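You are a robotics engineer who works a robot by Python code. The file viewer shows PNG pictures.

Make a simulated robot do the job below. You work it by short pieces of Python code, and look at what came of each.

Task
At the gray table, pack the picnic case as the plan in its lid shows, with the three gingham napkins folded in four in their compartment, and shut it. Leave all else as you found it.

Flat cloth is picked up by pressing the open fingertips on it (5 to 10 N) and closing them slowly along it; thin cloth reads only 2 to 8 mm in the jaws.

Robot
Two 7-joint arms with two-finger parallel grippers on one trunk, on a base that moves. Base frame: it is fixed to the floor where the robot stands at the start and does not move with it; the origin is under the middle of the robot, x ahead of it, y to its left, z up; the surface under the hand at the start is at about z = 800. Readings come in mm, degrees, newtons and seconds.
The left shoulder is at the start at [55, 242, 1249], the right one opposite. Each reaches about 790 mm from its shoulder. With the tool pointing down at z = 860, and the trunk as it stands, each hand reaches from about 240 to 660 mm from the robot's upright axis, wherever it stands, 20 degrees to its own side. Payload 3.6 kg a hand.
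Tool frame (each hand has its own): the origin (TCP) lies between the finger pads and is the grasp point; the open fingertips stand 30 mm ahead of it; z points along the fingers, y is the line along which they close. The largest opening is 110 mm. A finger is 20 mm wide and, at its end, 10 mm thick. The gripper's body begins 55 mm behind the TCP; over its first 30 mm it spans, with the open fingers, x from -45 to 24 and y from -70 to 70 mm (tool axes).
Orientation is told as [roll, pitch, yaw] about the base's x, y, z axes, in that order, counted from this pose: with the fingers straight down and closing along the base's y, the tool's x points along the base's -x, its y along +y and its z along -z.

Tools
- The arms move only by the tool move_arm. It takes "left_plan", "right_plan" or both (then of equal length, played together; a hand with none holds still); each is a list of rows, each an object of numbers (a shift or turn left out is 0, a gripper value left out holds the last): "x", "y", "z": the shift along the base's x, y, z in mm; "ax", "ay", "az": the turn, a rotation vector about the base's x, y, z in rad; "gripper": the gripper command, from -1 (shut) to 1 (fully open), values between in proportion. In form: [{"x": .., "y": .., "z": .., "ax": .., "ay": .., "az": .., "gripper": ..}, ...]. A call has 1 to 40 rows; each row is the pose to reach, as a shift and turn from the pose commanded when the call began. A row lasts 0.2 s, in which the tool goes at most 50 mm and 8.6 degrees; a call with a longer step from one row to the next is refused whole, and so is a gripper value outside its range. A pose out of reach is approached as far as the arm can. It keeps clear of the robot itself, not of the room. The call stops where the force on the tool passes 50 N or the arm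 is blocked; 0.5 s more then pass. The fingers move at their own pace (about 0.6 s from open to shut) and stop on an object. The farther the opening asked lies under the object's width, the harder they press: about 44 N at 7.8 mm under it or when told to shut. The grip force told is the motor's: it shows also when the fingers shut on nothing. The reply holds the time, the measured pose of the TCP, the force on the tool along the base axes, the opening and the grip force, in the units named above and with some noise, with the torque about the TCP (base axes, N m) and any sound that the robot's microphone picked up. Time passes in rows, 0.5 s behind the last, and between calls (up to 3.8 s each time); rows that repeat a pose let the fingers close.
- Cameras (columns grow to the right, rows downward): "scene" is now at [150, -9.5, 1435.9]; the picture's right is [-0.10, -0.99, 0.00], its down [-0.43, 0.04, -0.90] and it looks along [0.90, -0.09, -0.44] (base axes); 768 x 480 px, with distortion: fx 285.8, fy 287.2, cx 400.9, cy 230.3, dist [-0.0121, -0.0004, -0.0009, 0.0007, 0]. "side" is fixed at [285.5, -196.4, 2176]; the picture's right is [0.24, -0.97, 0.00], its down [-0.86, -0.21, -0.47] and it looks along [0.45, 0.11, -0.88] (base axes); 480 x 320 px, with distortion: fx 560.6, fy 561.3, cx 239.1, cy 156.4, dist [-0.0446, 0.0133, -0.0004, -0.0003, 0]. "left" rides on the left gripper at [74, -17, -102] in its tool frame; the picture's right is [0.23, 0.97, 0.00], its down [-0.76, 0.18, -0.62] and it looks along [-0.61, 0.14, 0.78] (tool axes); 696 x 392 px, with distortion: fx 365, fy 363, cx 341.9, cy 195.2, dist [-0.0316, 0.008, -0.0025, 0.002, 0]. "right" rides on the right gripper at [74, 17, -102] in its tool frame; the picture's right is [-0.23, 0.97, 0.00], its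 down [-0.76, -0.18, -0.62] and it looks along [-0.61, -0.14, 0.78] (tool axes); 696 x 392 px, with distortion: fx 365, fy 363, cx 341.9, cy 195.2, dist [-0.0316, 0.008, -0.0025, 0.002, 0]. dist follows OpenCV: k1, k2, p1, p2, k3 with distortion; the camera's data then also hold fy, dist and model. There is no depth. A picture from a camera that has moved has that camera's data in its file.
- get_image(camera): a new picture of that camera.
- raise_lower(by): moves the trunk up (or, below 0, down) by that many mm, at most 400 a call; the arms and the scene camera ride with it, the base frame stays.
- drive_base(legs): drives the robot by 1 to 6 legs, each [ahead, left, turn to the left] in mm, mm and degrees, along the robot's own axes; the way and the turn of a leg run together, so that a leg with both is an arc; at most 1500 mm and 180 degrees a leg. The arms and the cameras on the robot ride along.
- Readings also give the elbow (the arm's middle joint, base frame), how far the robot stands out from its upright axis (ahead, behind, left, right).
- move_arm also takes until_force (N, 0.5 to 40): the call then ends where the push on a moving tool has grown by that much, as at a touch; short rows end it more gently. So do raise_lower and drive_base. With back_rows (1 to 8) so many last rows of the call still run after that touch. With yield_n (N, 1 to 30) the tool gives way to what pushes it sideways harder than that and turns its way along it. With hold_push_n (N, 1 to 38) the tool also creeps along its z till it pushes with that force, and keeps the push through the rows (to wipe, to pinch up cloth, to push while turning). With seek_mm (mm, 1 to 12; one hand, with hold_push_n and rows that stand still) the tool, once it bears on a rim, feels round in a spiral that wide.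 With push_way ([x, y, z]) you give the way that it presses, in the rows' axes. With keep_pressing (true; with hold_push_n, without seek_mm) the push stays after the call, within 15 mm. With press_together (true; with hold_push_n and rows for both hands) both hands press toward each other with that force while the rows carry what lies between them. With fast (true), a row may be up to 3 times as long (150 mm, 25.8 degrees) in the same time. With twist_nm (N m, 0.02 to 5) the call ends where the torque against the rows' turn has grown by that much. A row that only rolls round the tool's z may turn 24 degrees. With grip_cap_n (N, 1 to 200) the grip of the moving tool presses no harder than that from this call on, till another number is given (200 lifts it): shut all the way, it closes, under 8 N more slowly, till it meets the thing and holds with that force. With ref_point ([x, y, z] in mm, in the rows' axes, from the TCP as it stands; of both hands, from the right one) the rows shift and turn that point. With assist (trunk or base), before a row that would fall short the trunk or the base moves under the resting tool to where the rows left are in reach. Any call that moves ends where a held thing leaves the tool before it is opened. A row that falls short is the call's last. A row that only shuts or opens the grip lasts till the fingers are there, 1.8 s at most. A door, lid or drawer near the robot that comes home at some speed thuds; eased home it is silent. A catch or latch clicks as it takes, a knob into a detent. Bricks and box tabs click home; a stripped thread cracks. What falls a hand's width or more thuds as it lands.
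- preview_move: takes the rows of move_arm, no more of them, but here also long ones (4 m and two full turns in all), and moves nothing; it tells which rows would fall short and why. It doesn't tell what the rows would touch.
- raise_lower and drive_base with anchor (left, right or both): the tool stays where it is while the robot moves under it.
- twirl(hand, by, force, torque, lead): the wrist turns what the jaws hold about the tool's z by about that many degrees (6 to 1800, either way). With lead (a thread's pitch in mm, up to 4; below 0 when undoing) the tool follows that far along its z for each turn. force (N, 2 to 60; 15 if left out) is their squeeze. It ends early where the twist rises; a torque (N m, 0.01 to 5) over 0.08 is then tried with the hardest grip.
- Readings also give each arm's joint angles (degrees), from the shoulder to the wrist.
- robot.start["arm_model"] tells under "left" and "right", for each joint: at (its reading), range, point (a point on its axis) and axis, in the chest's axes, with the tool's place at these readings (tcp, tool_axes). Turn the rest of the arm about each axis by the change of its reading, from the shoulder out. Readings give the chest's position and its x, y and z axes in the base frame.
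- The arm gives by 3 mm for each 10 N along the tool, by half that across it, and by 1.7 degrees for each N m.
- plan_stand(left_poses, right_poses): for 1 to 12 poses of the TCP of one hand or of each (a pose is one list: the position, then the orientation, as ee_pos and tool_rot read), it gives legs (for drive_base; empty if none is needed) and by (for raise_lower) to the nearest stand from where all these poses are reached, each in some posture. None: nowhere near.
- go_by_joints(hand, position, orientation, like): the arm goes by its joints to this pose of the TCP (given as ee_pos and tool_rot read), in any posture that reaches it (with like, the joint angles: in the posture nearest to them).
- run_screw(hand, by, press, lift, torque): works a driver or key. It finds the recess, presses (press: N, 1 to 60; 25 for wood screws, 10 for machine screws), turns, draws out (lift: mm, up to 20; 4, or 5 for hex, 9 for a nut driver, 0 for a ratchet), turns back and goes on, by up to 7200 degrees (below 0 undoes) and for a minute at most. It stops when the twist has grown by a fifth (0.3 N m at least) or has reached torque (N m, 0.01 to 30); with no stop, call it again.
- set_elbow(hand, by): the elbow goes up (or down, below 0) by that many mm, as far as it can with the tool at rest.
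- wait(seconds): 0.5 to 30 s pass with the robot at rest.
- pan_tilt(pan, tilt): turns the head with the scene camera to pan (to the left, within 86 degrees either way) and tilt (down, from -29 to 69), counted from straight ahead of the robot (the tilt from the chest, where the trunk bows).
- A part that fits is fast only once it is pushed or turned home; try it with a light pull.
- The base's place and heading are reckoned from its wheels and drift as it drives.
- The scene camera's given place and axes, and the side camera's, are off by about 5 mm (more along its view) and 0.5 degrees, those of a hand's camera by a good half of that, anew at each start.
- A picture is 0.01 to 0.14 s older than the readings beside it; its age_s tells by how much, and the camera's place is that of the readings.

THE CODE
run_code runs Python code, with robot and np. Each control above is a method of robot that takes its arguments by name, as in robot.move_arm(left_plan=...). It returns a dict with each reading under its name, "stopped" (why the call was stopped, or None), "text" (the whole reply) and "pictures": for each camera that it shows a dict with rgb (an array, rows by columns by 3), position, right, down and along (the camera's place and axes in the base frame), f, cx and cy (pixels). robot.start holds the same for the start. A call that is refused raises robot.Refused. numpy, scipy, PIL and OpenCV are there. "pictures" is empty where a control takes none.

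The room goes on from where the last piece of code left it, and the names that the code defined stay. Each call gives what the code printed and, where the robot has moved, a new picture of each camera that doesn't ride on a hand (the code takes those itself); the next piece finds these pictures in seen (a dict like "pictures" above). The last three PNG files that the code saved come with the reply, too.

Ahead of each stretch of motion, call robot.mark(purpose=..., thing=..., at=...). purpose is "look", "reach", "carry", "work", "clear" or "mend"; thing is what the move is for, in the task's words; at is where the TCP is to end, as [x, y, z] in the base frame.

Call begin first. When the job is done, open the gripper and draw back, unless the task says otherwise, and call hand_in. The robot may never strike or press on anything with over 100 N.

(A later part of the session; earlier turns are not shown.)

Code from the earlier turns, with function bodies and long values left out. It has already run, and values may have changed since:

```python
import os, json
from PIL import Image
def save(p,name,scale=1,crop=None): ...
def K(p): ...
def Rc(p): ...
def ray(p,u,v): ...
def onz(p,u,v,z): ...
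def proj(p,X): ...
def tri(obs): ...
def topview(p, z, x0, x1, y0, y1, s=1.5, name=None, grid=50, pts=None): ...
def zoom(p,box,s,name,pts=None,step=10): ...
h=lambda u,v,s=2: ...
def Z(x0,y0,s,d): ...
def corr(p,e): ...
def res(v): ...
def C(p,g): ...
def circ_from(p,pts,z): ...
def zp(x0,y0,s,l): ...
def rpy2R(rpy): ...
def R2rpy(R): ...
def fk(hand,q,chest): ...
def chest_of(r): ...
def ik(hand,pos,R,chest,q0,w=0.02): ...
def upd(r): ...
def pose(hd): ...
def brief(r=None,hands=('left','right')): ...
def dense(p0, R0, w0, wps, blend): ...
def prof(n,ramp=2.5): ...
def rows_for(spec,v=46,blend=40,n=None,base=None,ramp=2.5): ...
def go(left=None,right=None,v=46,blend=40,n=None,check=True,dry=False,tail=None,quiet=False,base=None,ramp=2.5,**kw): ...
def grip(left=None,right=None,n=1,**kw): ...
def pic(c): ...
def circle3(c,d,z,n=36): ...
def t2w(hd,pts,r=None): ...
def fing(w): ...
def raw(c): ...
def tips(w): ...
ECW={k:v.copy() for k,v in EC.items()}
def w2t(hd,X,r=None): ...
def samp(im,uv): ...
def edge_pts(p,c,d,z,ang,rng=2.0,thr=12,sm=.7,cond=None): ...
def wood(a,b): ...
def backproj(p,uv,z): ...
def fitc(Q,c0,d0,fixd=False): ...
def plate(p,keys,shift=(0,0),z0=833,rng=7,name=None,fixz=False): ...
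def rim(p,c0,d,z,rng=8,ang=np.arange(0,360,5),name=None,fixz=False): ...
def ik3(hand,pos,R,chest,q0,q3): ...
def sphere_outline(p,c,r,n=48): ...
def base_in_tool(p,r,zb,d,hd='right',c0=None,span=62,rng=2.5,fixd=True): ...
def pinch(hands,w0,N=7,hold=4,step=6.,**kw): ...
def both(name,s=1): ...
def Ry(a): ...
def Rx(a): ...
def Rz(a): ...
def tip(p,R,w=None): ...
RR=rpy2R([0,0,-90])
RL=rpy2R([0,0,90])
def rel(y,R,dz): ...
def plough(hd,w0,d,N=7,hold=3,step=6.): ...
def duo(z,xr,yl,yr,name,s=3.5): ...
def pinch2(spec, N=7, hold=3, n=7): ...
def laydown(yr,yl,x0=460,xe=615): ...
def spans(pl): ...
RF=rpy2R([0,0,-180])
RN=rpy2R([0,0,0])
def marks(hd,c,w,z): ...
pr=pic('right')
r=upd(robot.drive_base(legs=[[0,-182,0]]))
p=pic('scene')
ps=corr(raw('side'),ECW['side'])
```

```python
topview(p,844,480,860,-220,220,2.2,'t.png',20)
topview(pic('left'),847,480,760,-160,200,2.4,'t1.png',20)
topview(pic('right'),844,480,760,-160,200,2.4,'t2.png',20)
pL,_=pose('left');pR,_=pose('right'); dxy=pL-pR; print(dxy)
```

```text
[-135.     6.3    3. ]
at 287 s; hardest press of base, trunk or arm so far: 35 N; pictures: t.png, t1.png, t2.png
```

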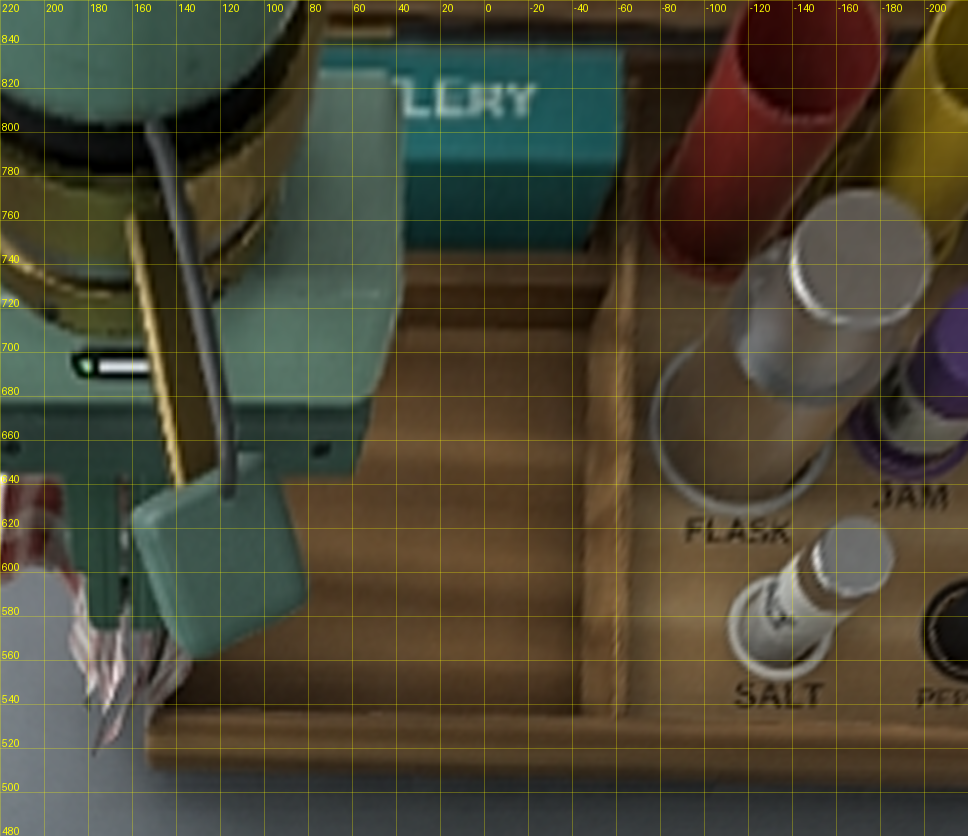

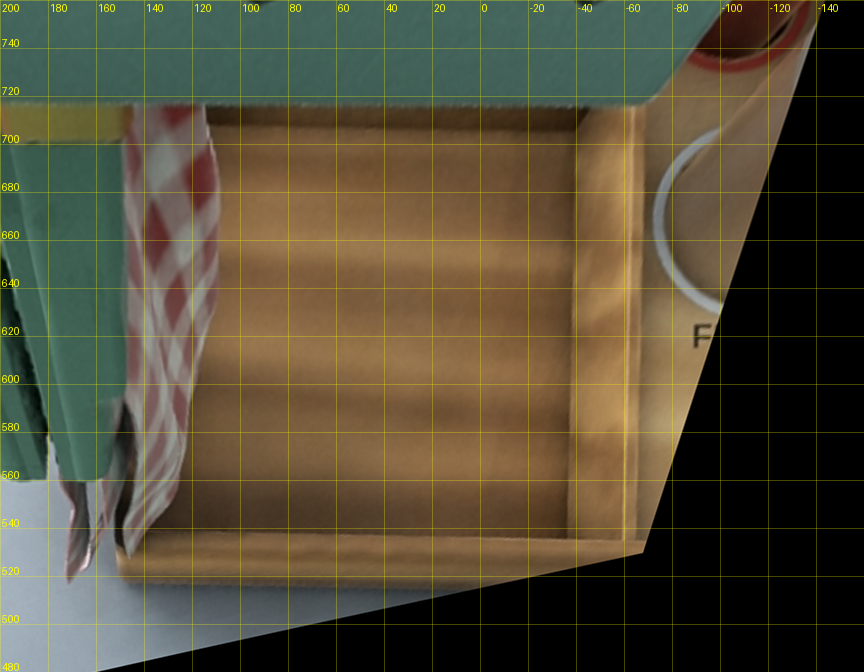

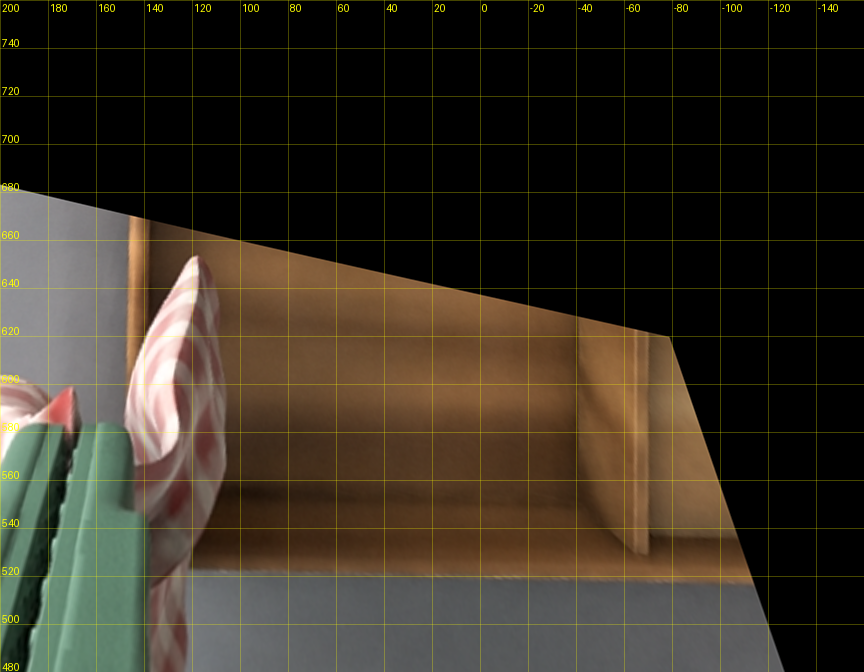

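```python
def pair(path,d):
    Rw=[tip([x,y,z],Rx(a)@RF) for x,y,z,a in path]
    Lw=[tip(np.array([x,y,z])+d,Rx(a)@RN) for x,y,z,a in path]
    return Lw,Rw
d=np.array([-134.7,5.5,3.])
Lw,Rw=pair([(672,192,975,0),(694,202,948,0),(694,130,935,2),(694,62,885,7),(694,-6,823,12)],d)
print(spans(rows_for(dict(left=Lw,right=Rw),22,25)))
pv=go(left=Lw,right=Rw,v=22,blend=25,dry=True)
```

```text
[135, 135, 135, 135, 135, 135, 135, 135, 135, 135, 135, 135, 135, 135, 135, 135, 135]
17 rows: left hand would fall short: row 16, 17 (row 16: joint 2 at its end (1 is at the shoulder); short by 12.0 mm and 1.0 degrees; no clear posture reaches the last pose from here; it does with the base 0.0 mm ahead and -100.0 to the left; it does with the tool turned by [-15.0, 0.0, 0.0] degrees about the base axes; with assist the robot looks for a place from which the rows are in reach)
at 287 s; hardest press of base, trunk or arm so far: 35 N; pictures: scene, side
```

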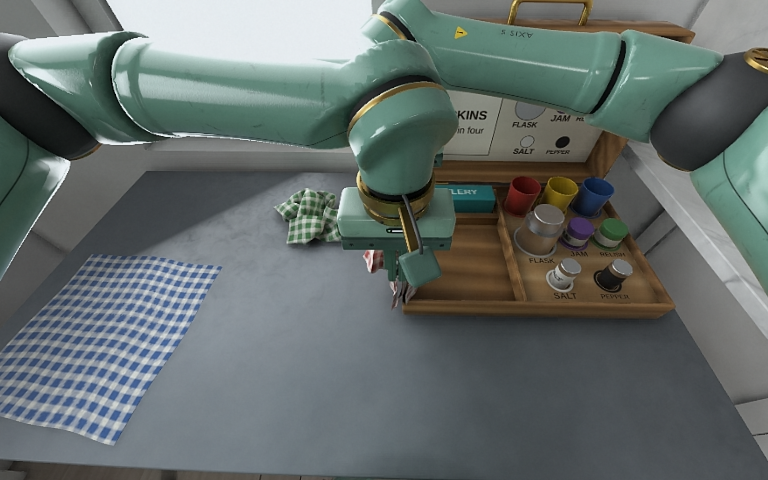

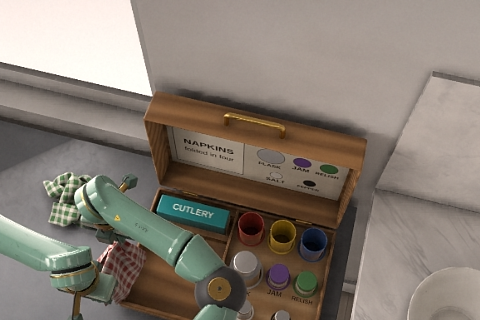

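```python
def pair(path,d,fl=1.):
    Rw=[tip([x,y,z],Rx(a)@RF) for x,y,z,a in path]
    Lw=[tip(np.array([x,y,z])+d,Rx(a*fl)@RN) for x,y,z,a in path]
    return Lw,Rw
for fl in (.6,.45,.3):
    Lw,Rw=pair([(672,192,975,0),(694,202,948,0),(694,130,935,2),(694,62,885,7),(694,-6,823,12)],d,fl)
    pv=go(left=Lw,right=Rw,v=22,blend=25,dry=True)
```

```text
17 rows: every row is in reach
17 rows: every row is in reach
17 rows: every row is in reach
at 287 s; hardest press of base, trunk or arm so far: 35 N; pictures: scene, side
```

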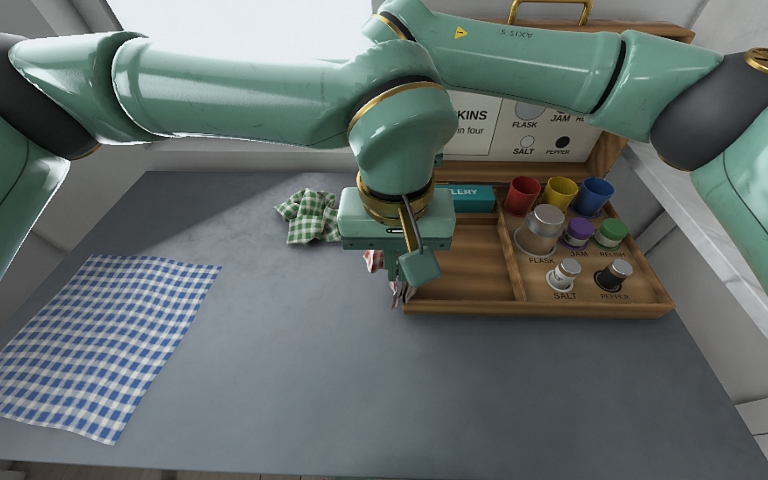

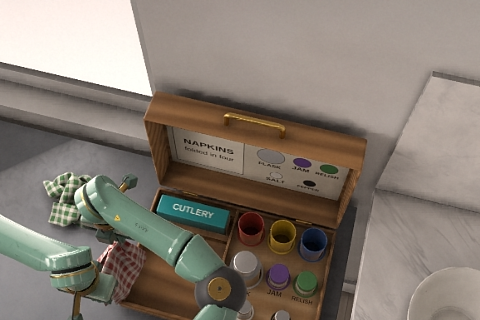

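```python
Lw,Rw=pair([(672,192,975,0),(694,202,948,0),(694,130,935,2),(694,62,885,7),(694,-6,823,12)],d,.5)
robot.mark(purpose='carry',thing='red napkin',at=[694,-12,852])
go(left=Lw,right=Rw,v=22,blend=25)
p=pic('scene'); both('b.png'); ps=corr(raw('side'),ECW['side']); zoom(ps,(100,170,300,320),5,'sd.png')
```

```text
t 290.9 stopped=None base [135.0, 152.8, 0.1]
 L p[559.5, -2.9, 856.0] r[6.1, -0.1, 0.0] F[1.4, -0.1, 0.3] T[0.0, -0.1, -0.03] w1.8 gf38.1 q[95, -23, -105, 58, -119, 99, -128] el[492, 251, 1111]
 R p[693.7, -11.5, 852.8] r[-11.8, -0.1, -180.0] F[-1.3, 0.2, 0.2] T[-0.02, 0.13, 0.03] w1.9 gf8.4 q[87, 36, -89, 83, -117, 88, 21] el[482, -242, 1084]
  left joints allow a turn about the tool's z of: [40.0, -310.0]
  right joints allow a turn about the tool's z of: [170.0, -190.0]
  hardest press of base, trunk or arm so far: 35 N
at 291 s; hardest press of base, trunk or arm so far: 35 N; pictures: scene, side, b.png, sd.png
```

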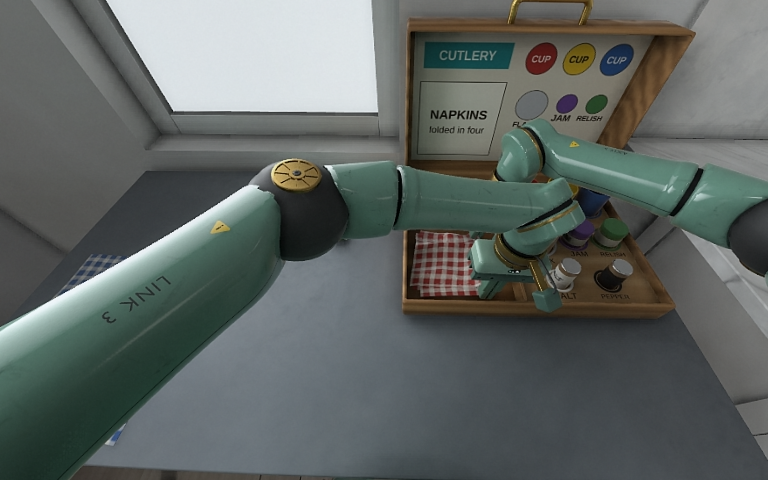

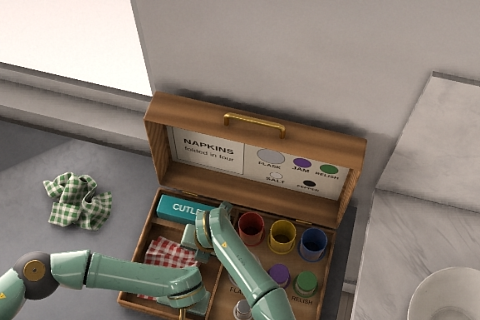

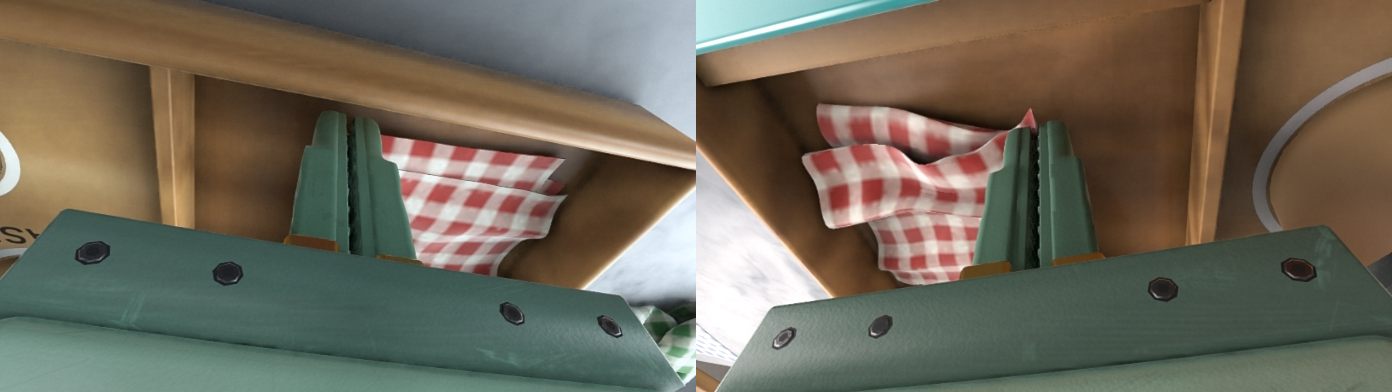

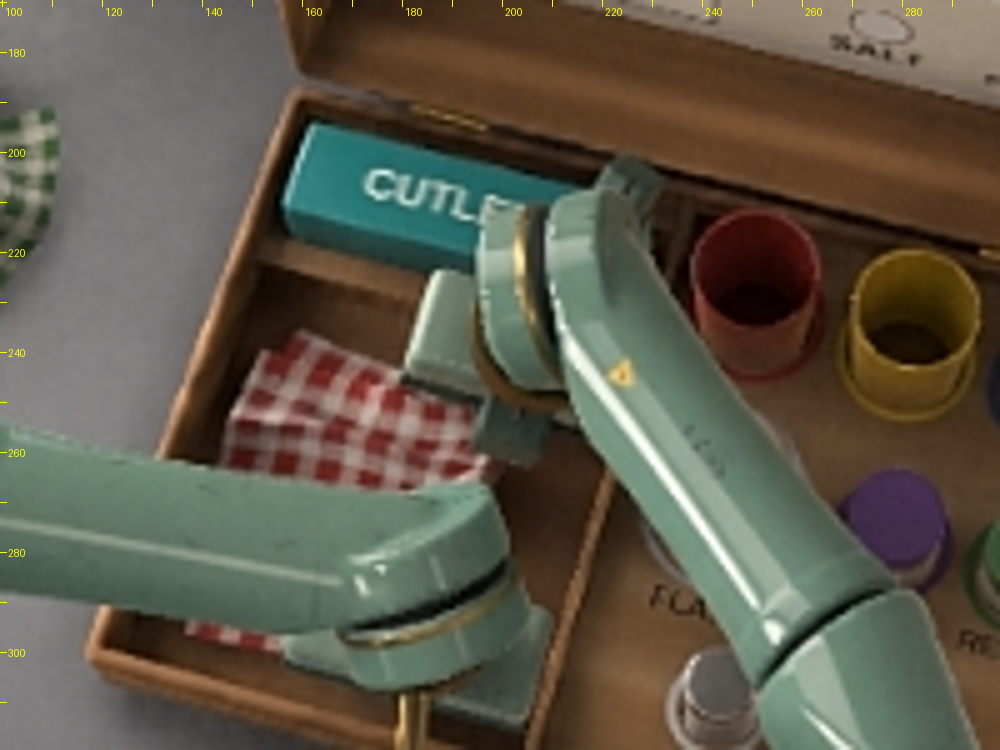

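```python
robot.mark(purpose='clear',thing='red napkin',at=[660,30,960])
pL,RLc=pose('left');pR,RRc=pose('right')
go(left=[(pL,RLc,22)],right=[(pR,RRc,22)],n=2,quiet=True)
go(left=[(pL+[0,-3,45],RLc,24),([520,90,960],[0,0,15],36),([470,330,985],[0,0,60],50)],right=[(pR+[0,-5,45],RRc,24),([670,-10,960],[0,0,-170],36),([560,-10,985],[0,0,-120],50)],v=44,blend=30,dry=True)
```

```text
12 rows: every row is in reach
at 296 s; hardest press of base, trunk or arm so far: 35 N; pictures: scene, side
```

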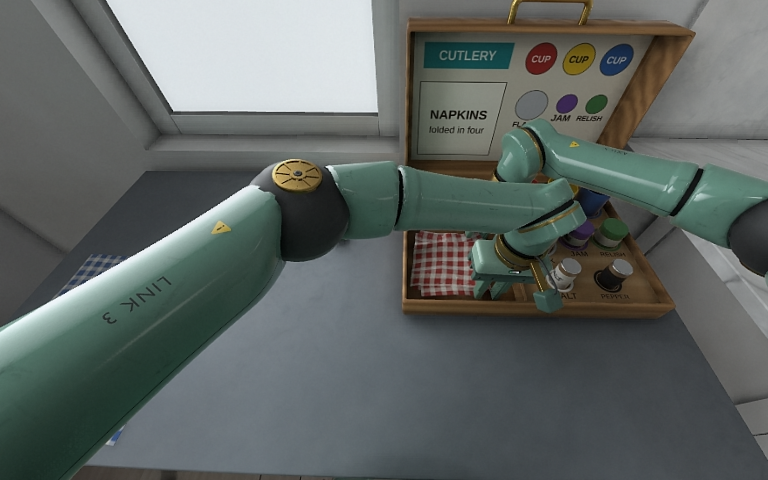

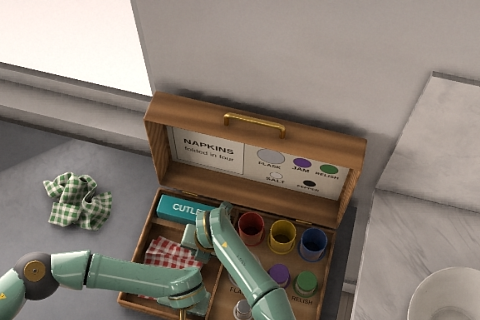

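```python
pL,RLc=pose('left');pR,RRc=pose('right')
Lw=[(pL+[0,-2,50],RLc,24),([530,120,965],[0,0,15],36),([508,596,925],[0,0,84],50)]
Rw=[(pR+[0,-4,50],RRc,24),([680,10,960],[0,0,-172],30),([600,170,960],[0,0,-135],44),([496,323,922],[0,0,-96],50)]
go(left=Lw,right=Rw,v=46,blend=30)
p=pic('scene'); topview(p,812,500,780,-100,180,3.6,'t.png',20); ps=corr(raw('side'),ECW['side']); zoom(ps,(100,190,240,320),7,'sd.png')
```

```text
t 300.2 stopped=None base [135.0, 152.7, 0.1]
 L p[507.5, 596.7, 925.5] r[0.0, 0.4, 83.8] F[-0.2, -0.1, 0.0] T[0.0, 0.0, 0.0] w49.4 gf0.0 q[98, 91, -94, 120, -124, 102, -98] el[243, 713, 1144]
 R p[495.9, 324.0, 921.5] r[-0.3, 0.4, -96.0] F[0.3, -0.1, 0.3] T[0.01, 0.04, 0.0] w49.9 gf0.1 q[102, -17, -98, 82, -117, 98, -16] el[509, 36, 1150]
  left joints allow a turn about the tool's z of: [70.0, -270.0]
  right joints allow a turn about the tool's z of: [210.0, -160.0]
  hardest press of base, trunk or arm so far: 35 N
at 300 s; hardest press of base, trunk or arm so far: 35 N; pictures: scene, side, t.png, sd.png
```

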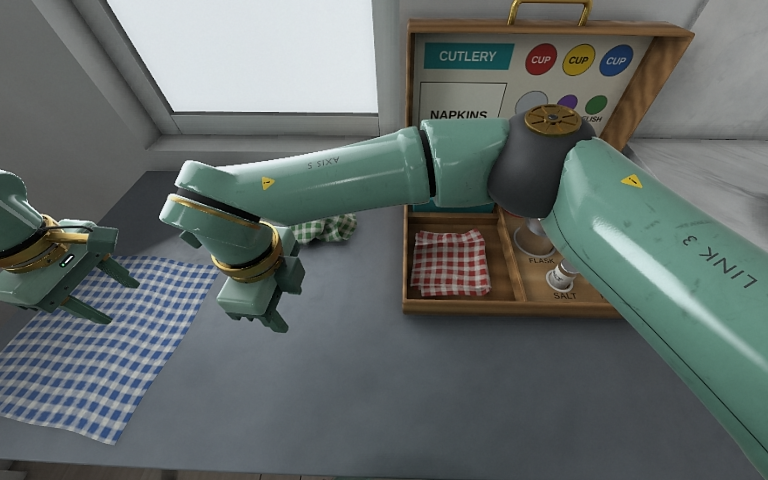

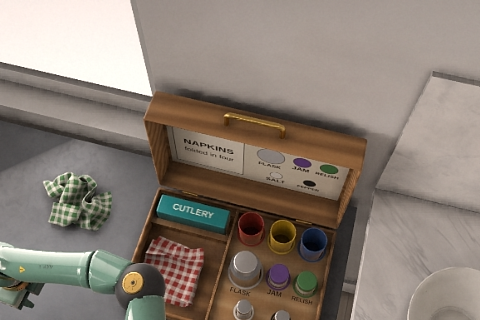

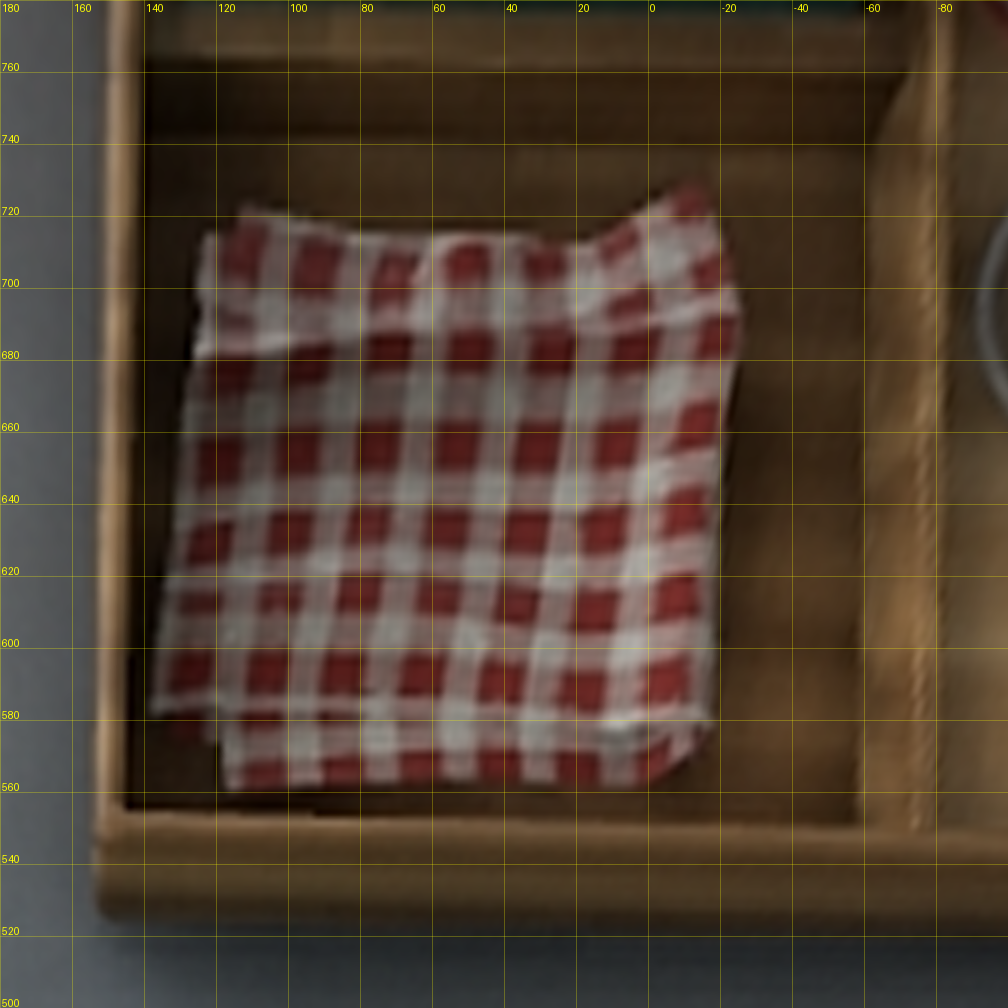

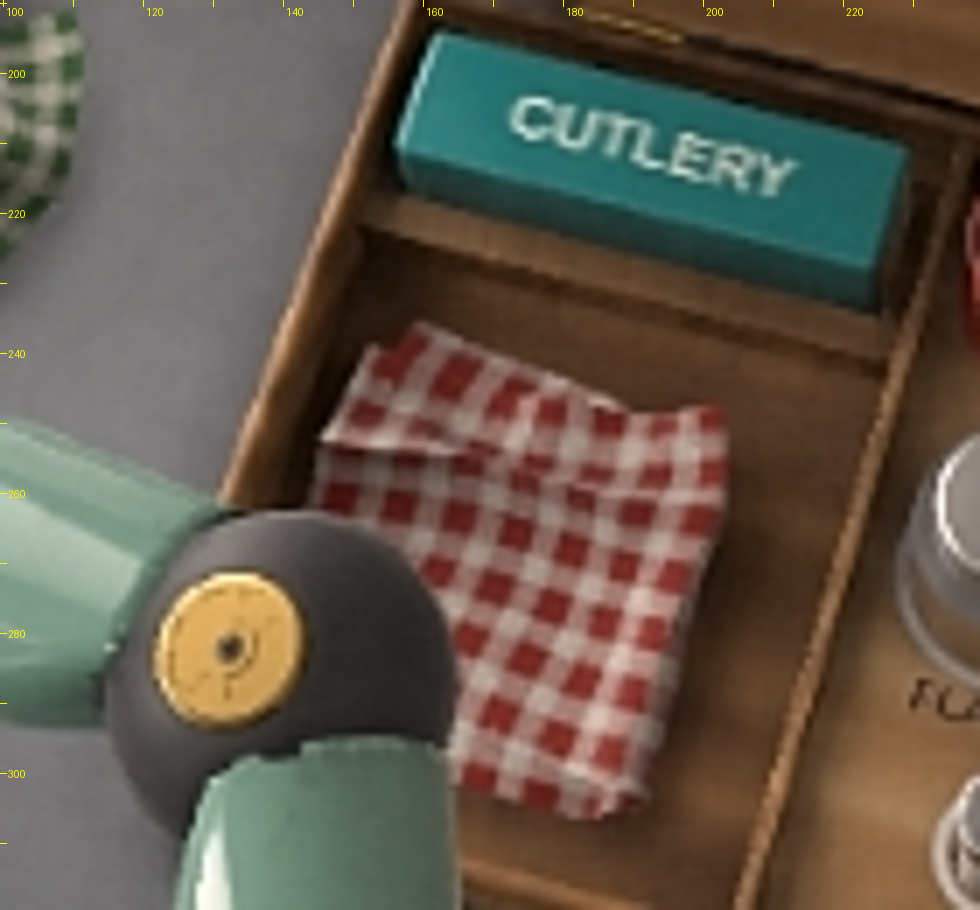

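```python
robot.mark(purpose='reach',thing='blue napkin',at=[496,553,922])
r=upd(robot.drive_base(legs=[[0,229,0]])); brief(r)
p=pic('scene'); topview(p,801,300,700,480,900,2.2,'t.png',20)
duo(801,(330,680),(780,890),(500,610),'d.png',3)
```

```text
t 302.4 stopped=None base [139.0, 384.3, 0.3]
 L p[508.3, 821.3, 925.3] r[0.0, 0.3, 83.9] F[-0.5, -0.1, 0.2] T[-0.01, -0.05, -0.01] w49.4 gf0.0 q[98, 91, -94, 120, -124, 102, -98] el[243, 938, 1144]
 R p[497.5, 547.6, 921.9] r[-0.3, 0.4, -95.9] F[0.4, -0.2, 0.2] T[0.01, 0.05, 0.0] w49.9 gf0.0 q[102, -17, -98, 82, -117, 98, -16] el[511, 260, 1150]
  hardest press of base, trunk or arm so far: 35 N
at 302 s; hardest press of base, trunk or arm so far: 35 N; pictures: scene, side, t.png, d.png
```

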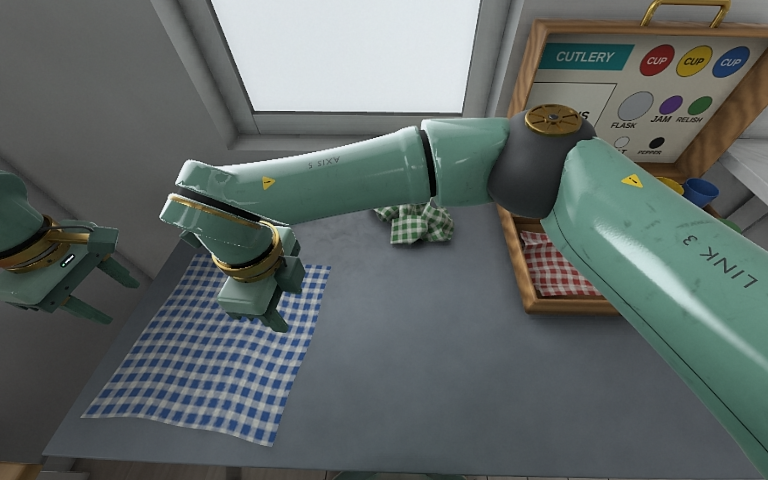

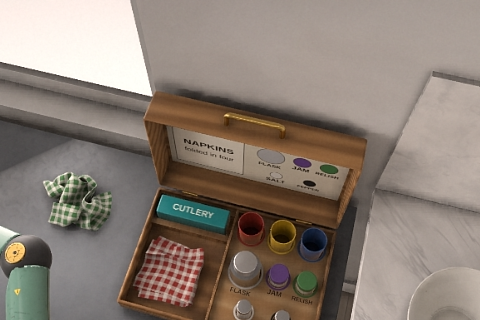

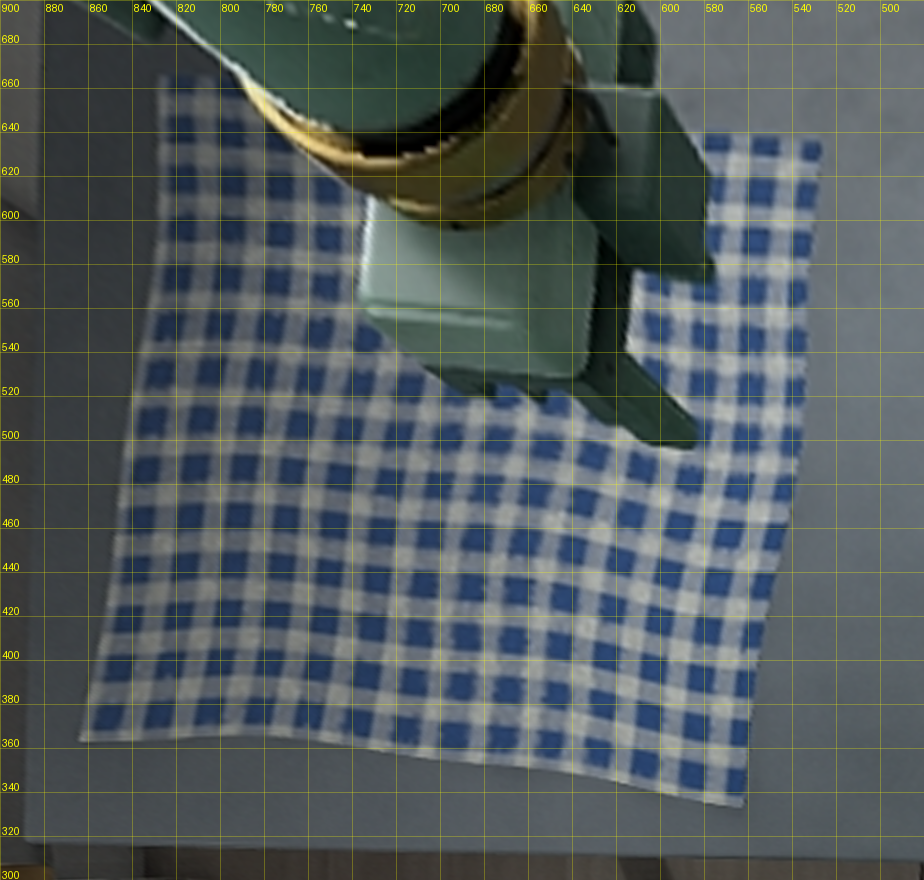

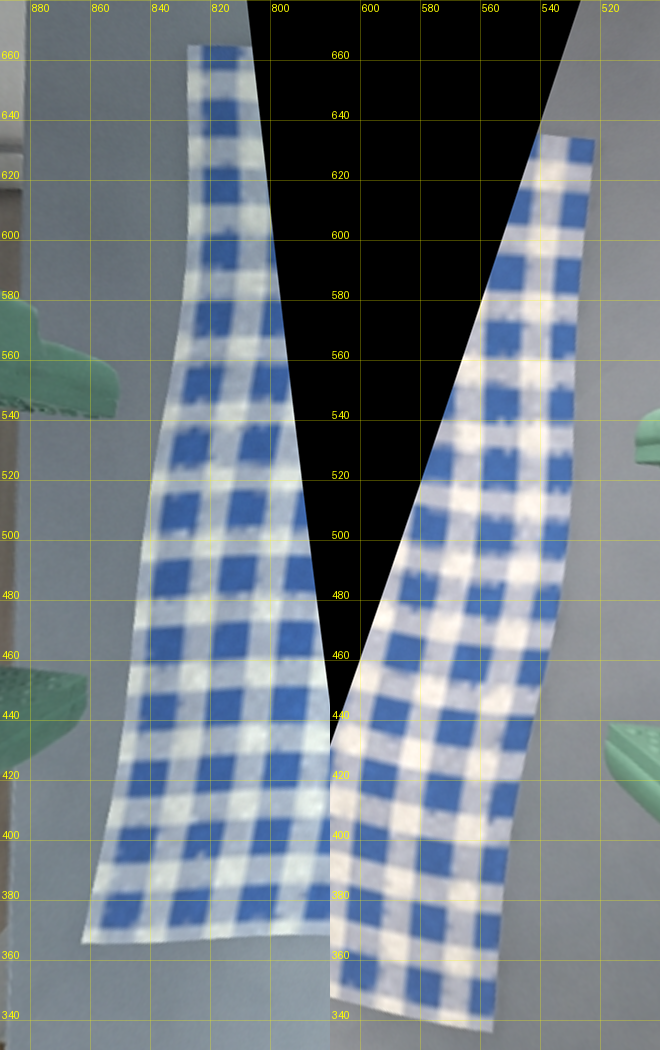

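```python
robot.mark(purpose='reach',thing='blue napkin',at=[484,548,831])
go(left=[([511.5,825,860],[0,0,83],50),([511.5,825,835],[0,0,83],50)],right=[([484,548,857],[0,0,-97],50),([484,548,831.5],[0,0,-97],50)],v=24,blend=12)
duo(801,(440,560),(780,870),(510,600),'d0.png',3)
robot.mark(purpose='work',thing='blue napkin',at=[484,548,830])
pinch(('left','right'),50)
both('b.png')
```

```text
t 304.0 stopped=None base [139.0, 384.0, 0.3]
 L p[511.2, 826.0, 834.6] r[-0.2, 0.2, 82.9] F[-0.4, 0.2, 0.4] T[-0.03, -0.04, -0.01] w49.4 gf0.0 q[87, 86, -100, 114, -124, 82, -91] el[263, 935, 1131]
 R p[484.1, 549.1, 830.9] r[0.2, -0.2, -96.9] F[0.4, 0.2, 0.1] T[-0.04, 0.06, 0.0] w49.9 gf0.0 q[92, -19, -106, 79, -122, 90, -10] el[502, 270, 1096]
  left joints allow a turn about the tool's z of: [80.0, -260.0]
  right joints allow a turn about the tool's z of: [200.0, -160.0]
  hardest press of base, trunk or arm so far: 35 N
t 307.6 stopped=None base [139.0, 384.0, 0.3]
 L p[511.6, 824.5, 834.2] r[-0.1, -0.2, 83.0] F[0.7, 0.8, 5.7] T[0.01, -0.05, -0.01] w1.9 gf32.0 q[87, 86, -100, 115, -125, 82, -90] el[265, 934, 1130]
 R p[483.0, 549.1, 829.6] r[0.2, 0.0, -96.8] F[0.6, -0.7, 8.8] T[-0.1, 0.07, 0.01] w2.1 gf25.6 q[92, -19, -106, 79, -122, 90, -10] el[502, 270, 1095]
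  left_mean force: [-0.26, 0.55, 6.5]
  right_mean force: [0.33, -0.16, 6.59]
  left joints allow a turn about the tool's z of: [80.0, -260.0]
  right joints allow a turn about the tool's z of: [200.0, -160.0]
  hardest press of base, trunk or arm so far: 35 N
at 308 s; hardest press of base, trunk or arm so far: 35 N; pictures: scene, side, d0.png, b.png
```

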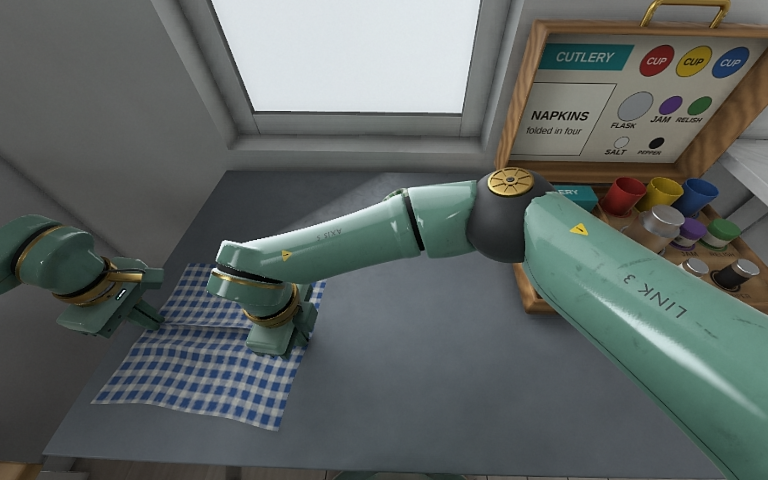

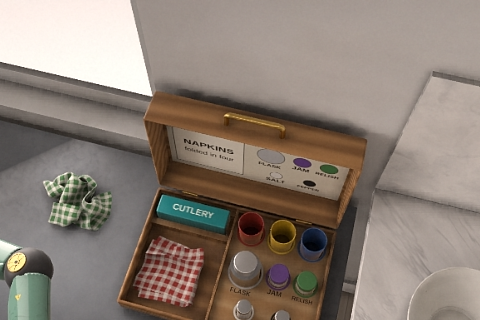

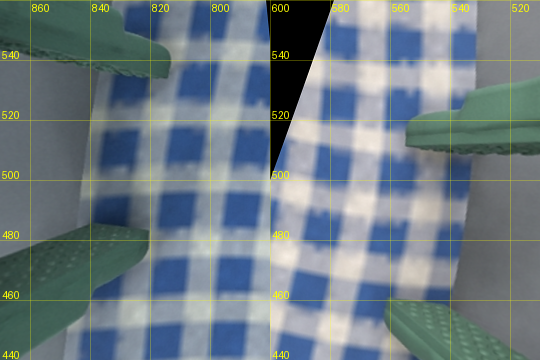

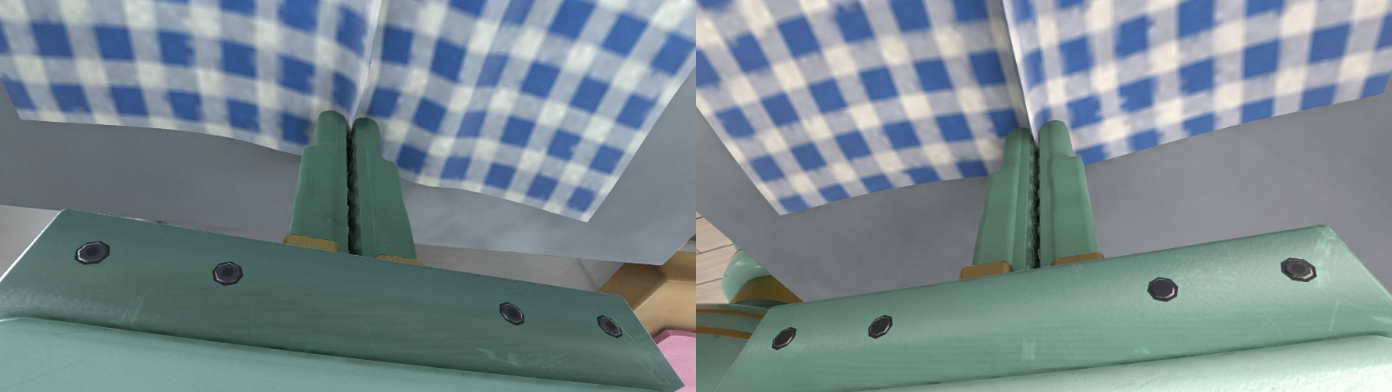

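```python
Lw=[([508,825,900],[0,0,84],None),([490,790,995],[0,0,87],None),([458,524,995],RL,None)]
Rw=[([483,548.5,897],[0,0,-96],None),([476,512.5,992],[0,0,-93],None),([458,246,992],RR,None)]
print(spans(rows_for(dict(left=Lw,right=Rw),36,50)))
robot.mark(purpose='work',thing='blue napkin',at=[458,246,992])
go(left=Lw,right=Rw,v=36,blend=50)
p=pic('scene'); zoom(p,(240,230,560,400),4,'z1.png')
```

```text
[277, 277, 277, 277, 277, 277, 277, 277, 278, 278, 278, 278, 278, 278]
t 311.2 stopped=None base [139.0, 384.0, 0.3]
 L p[457.9, 524.6, 992.7] r[-0.3, 0.4, 90.0] F[-0.3, -3.2, 0.2] T[-0.1, -0.02, -0.02] w1.9 gf32.5 q[100, 42, -80, 140, -123, 118, -32] el[471, 812, 1147]
 R p[458.6, 245.5, 989.6] r[-0.2, 0.2, -90.0] F[0.7, 3.5, 0.2] T[0.07, 0.11, -0.02] w2.1 gf26.2 q[114, 42, -95, 140, -112, 102, -24] el[468, -44, 1200]
  left joints allow a turn about the tool's z of: [150.0, -230.0]
  right joints allow a turn about the tool's z of: [230.0, -150.0]
  hardest press of base, trunk or arm so far: 35 N
at 311 s; hardest press of base, trunk or arm so far: 35 N; pictures: scene, side, z1.png
```

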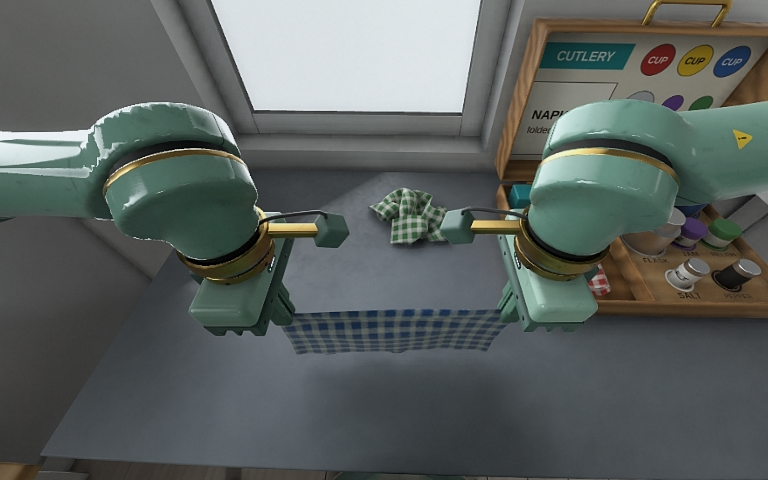

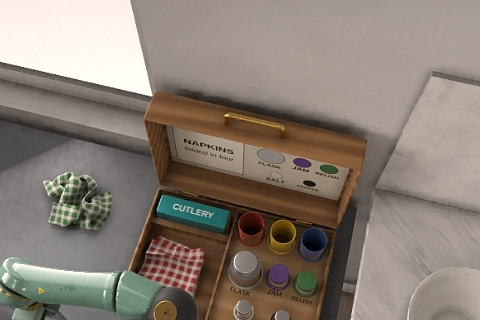

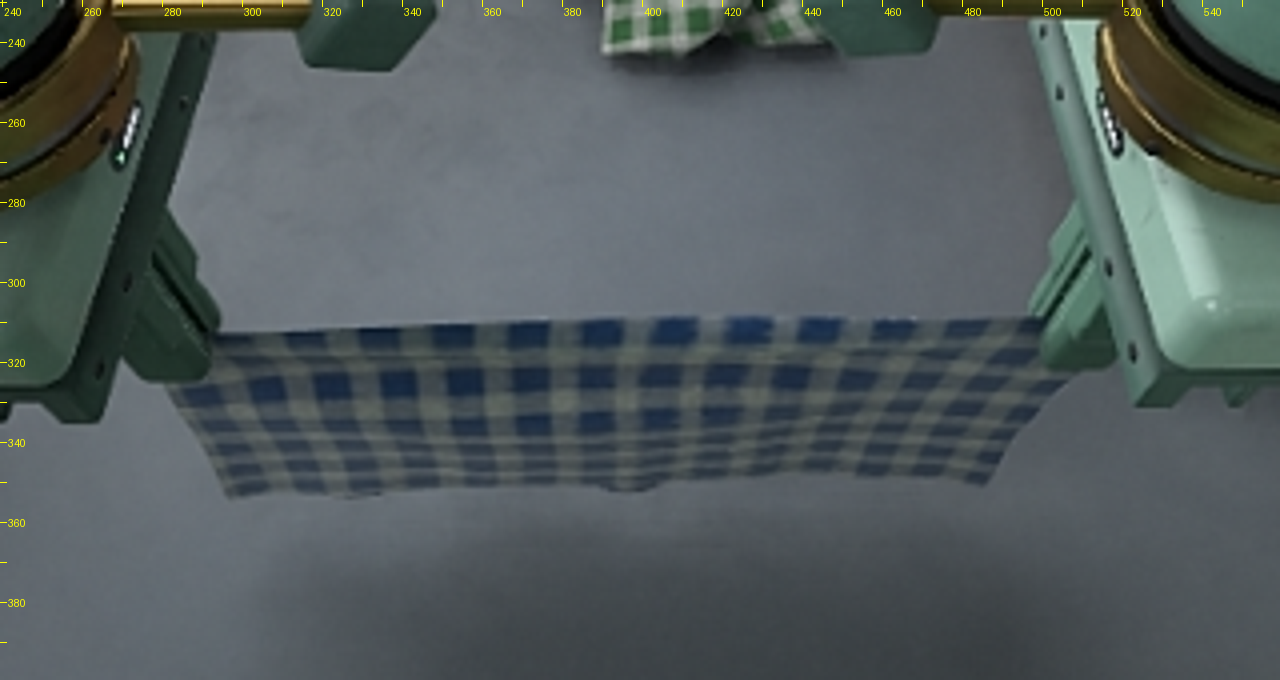

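```python
robot.mark(purpose='work',thing='blue napkin',at=[628,246,841])
laydown(246.3,523.7,x0=458,xe=614)
brief()
p=pic('scene'); topview(p,802,420,680,195,575,2.8,'t.png',20)
```

```text
t 315.1 stopped=None base [139.0, 384.0, 0.3]
 L p[628.8, 524.2, 844.4] r[25.2, -0.4, 89.7] F[-0.7, 0.4, 0.3] T[-0.06, -0.09, 0.01] w24.0 gf0.0 q[90, 23, -97, 74, -114, 114, -78] el[512, 722, 1088]
 R p[629.3, 246.8, 842.3] r[-25.0, -0.4, -89.9] F[0.4, 0.1, 0.4] T[-0.01, 0.03, 0.0] w24.2 gf0.1 q[97, 22, -109, 74, -101, 104, -75] el[520, 52, 1115]
  left joints allow a turn about the tool's z of: [90.0, -270.0]
  right joints allow a turn about the tool's z of: [250.0, -90.0]
  hardest press of base, trunk or arm so far: 35 N
at 315 s; hardest press of base, trunk or arm so far: 35 N; pictures: scene, side, t.png
```

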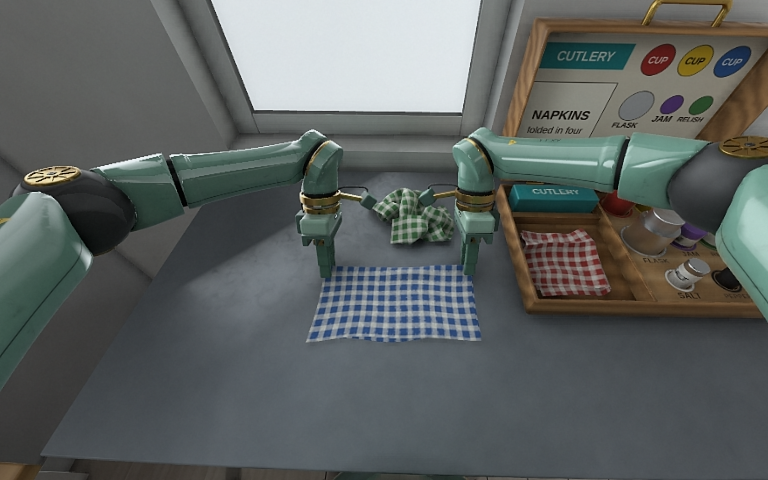

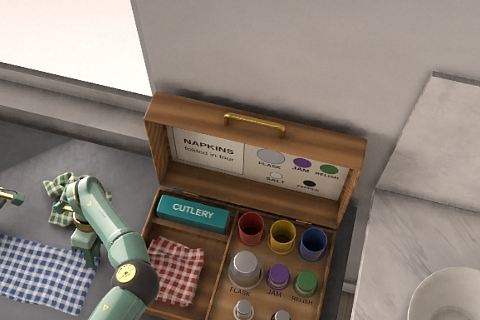

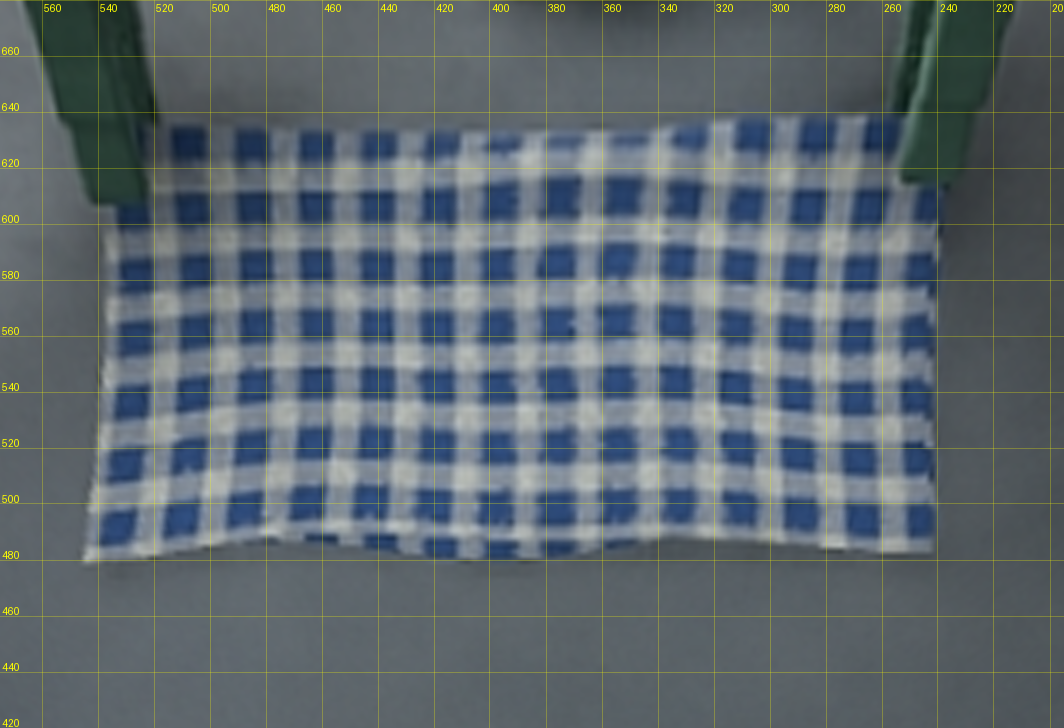

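```python
def marks(R,c,w,z):
    c=np.array([c[0],c[1],z]); return [c+R[:,1]*a+R[:,0]*b for a in (-w/2-10,-w/2,w/2,w/2+10) for b in (-10,10)]
def second_look(cl,cr,name='d.png'):
    topview(pic('left'),804,cl[0]-40,cl[0]+60,cl[1]-90,cl[1]+90,5,'t1.png',20,pts=marks(pose('left')[1],cl,50,804))
    topview(pic('right'),803,cr[0]-60,cr[0]+40,cr[1]-90,cr[1]+90,5,'t2.png',20,pts=marks(pose('right')[1],cr,50,803))
    Image.fromarray(np.vstack([np.array(Image.open('t2.png')),np.array(Image.open('t1.png'))])).save(name); os.remove('t1.png'); os.remove('t2.png')
pL,RLc=pose('left');pR,RRc=pose('right')
Lw=[(pL+[22,0,30],RLc,30),([582,492,905],[0,0,55],44),([481,391,878],RN,50)]
Rw=[(pR+[22,0,30],RRc,30),([642,302,900],[0,0,-130],44),([619,386,875],RF,50)]
robot.mark(purpose='reach',thing='blue napkin',at=[619,386,875])
go(left=Lw,right=Rw,v=44,blend=25)
second_look((481,391),(619,386))
```

```text
t 318.7 stopped=None base [139.0, 384.0, 0.3]
 L p[480.6, 391.8, 877.7] r[-0.1, 0.0, -0.1] F[-0.4, 0.5, 0.2] T[-0.07, -0.02, -0.02] w49.0 gf0.1 q[97, 14, -102, 118, -129, 97, -104] el[528, 673, 1119]
 R p[619.3, 386.0, 874.7] r[0.4, 0.3, 179.9] F[0.4, -0.2, -0.2] T[0.03, 0.06, 0.0] w48.2 gf0.2 q[94, 10, -96, 88, -127, 99, 48] el[531, 114, 1108]
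  left joints allow a turn about the tool's z of: [80.0, -300.0]
  right joints allow a turn about the tool's z of: [140.0, -220.0]
  hardest press of base, trunk or arm so far: 35 N
at 319 s; hardest press of base, trunk or arm so far: 35 N; pictures: scene, side, d.png
```

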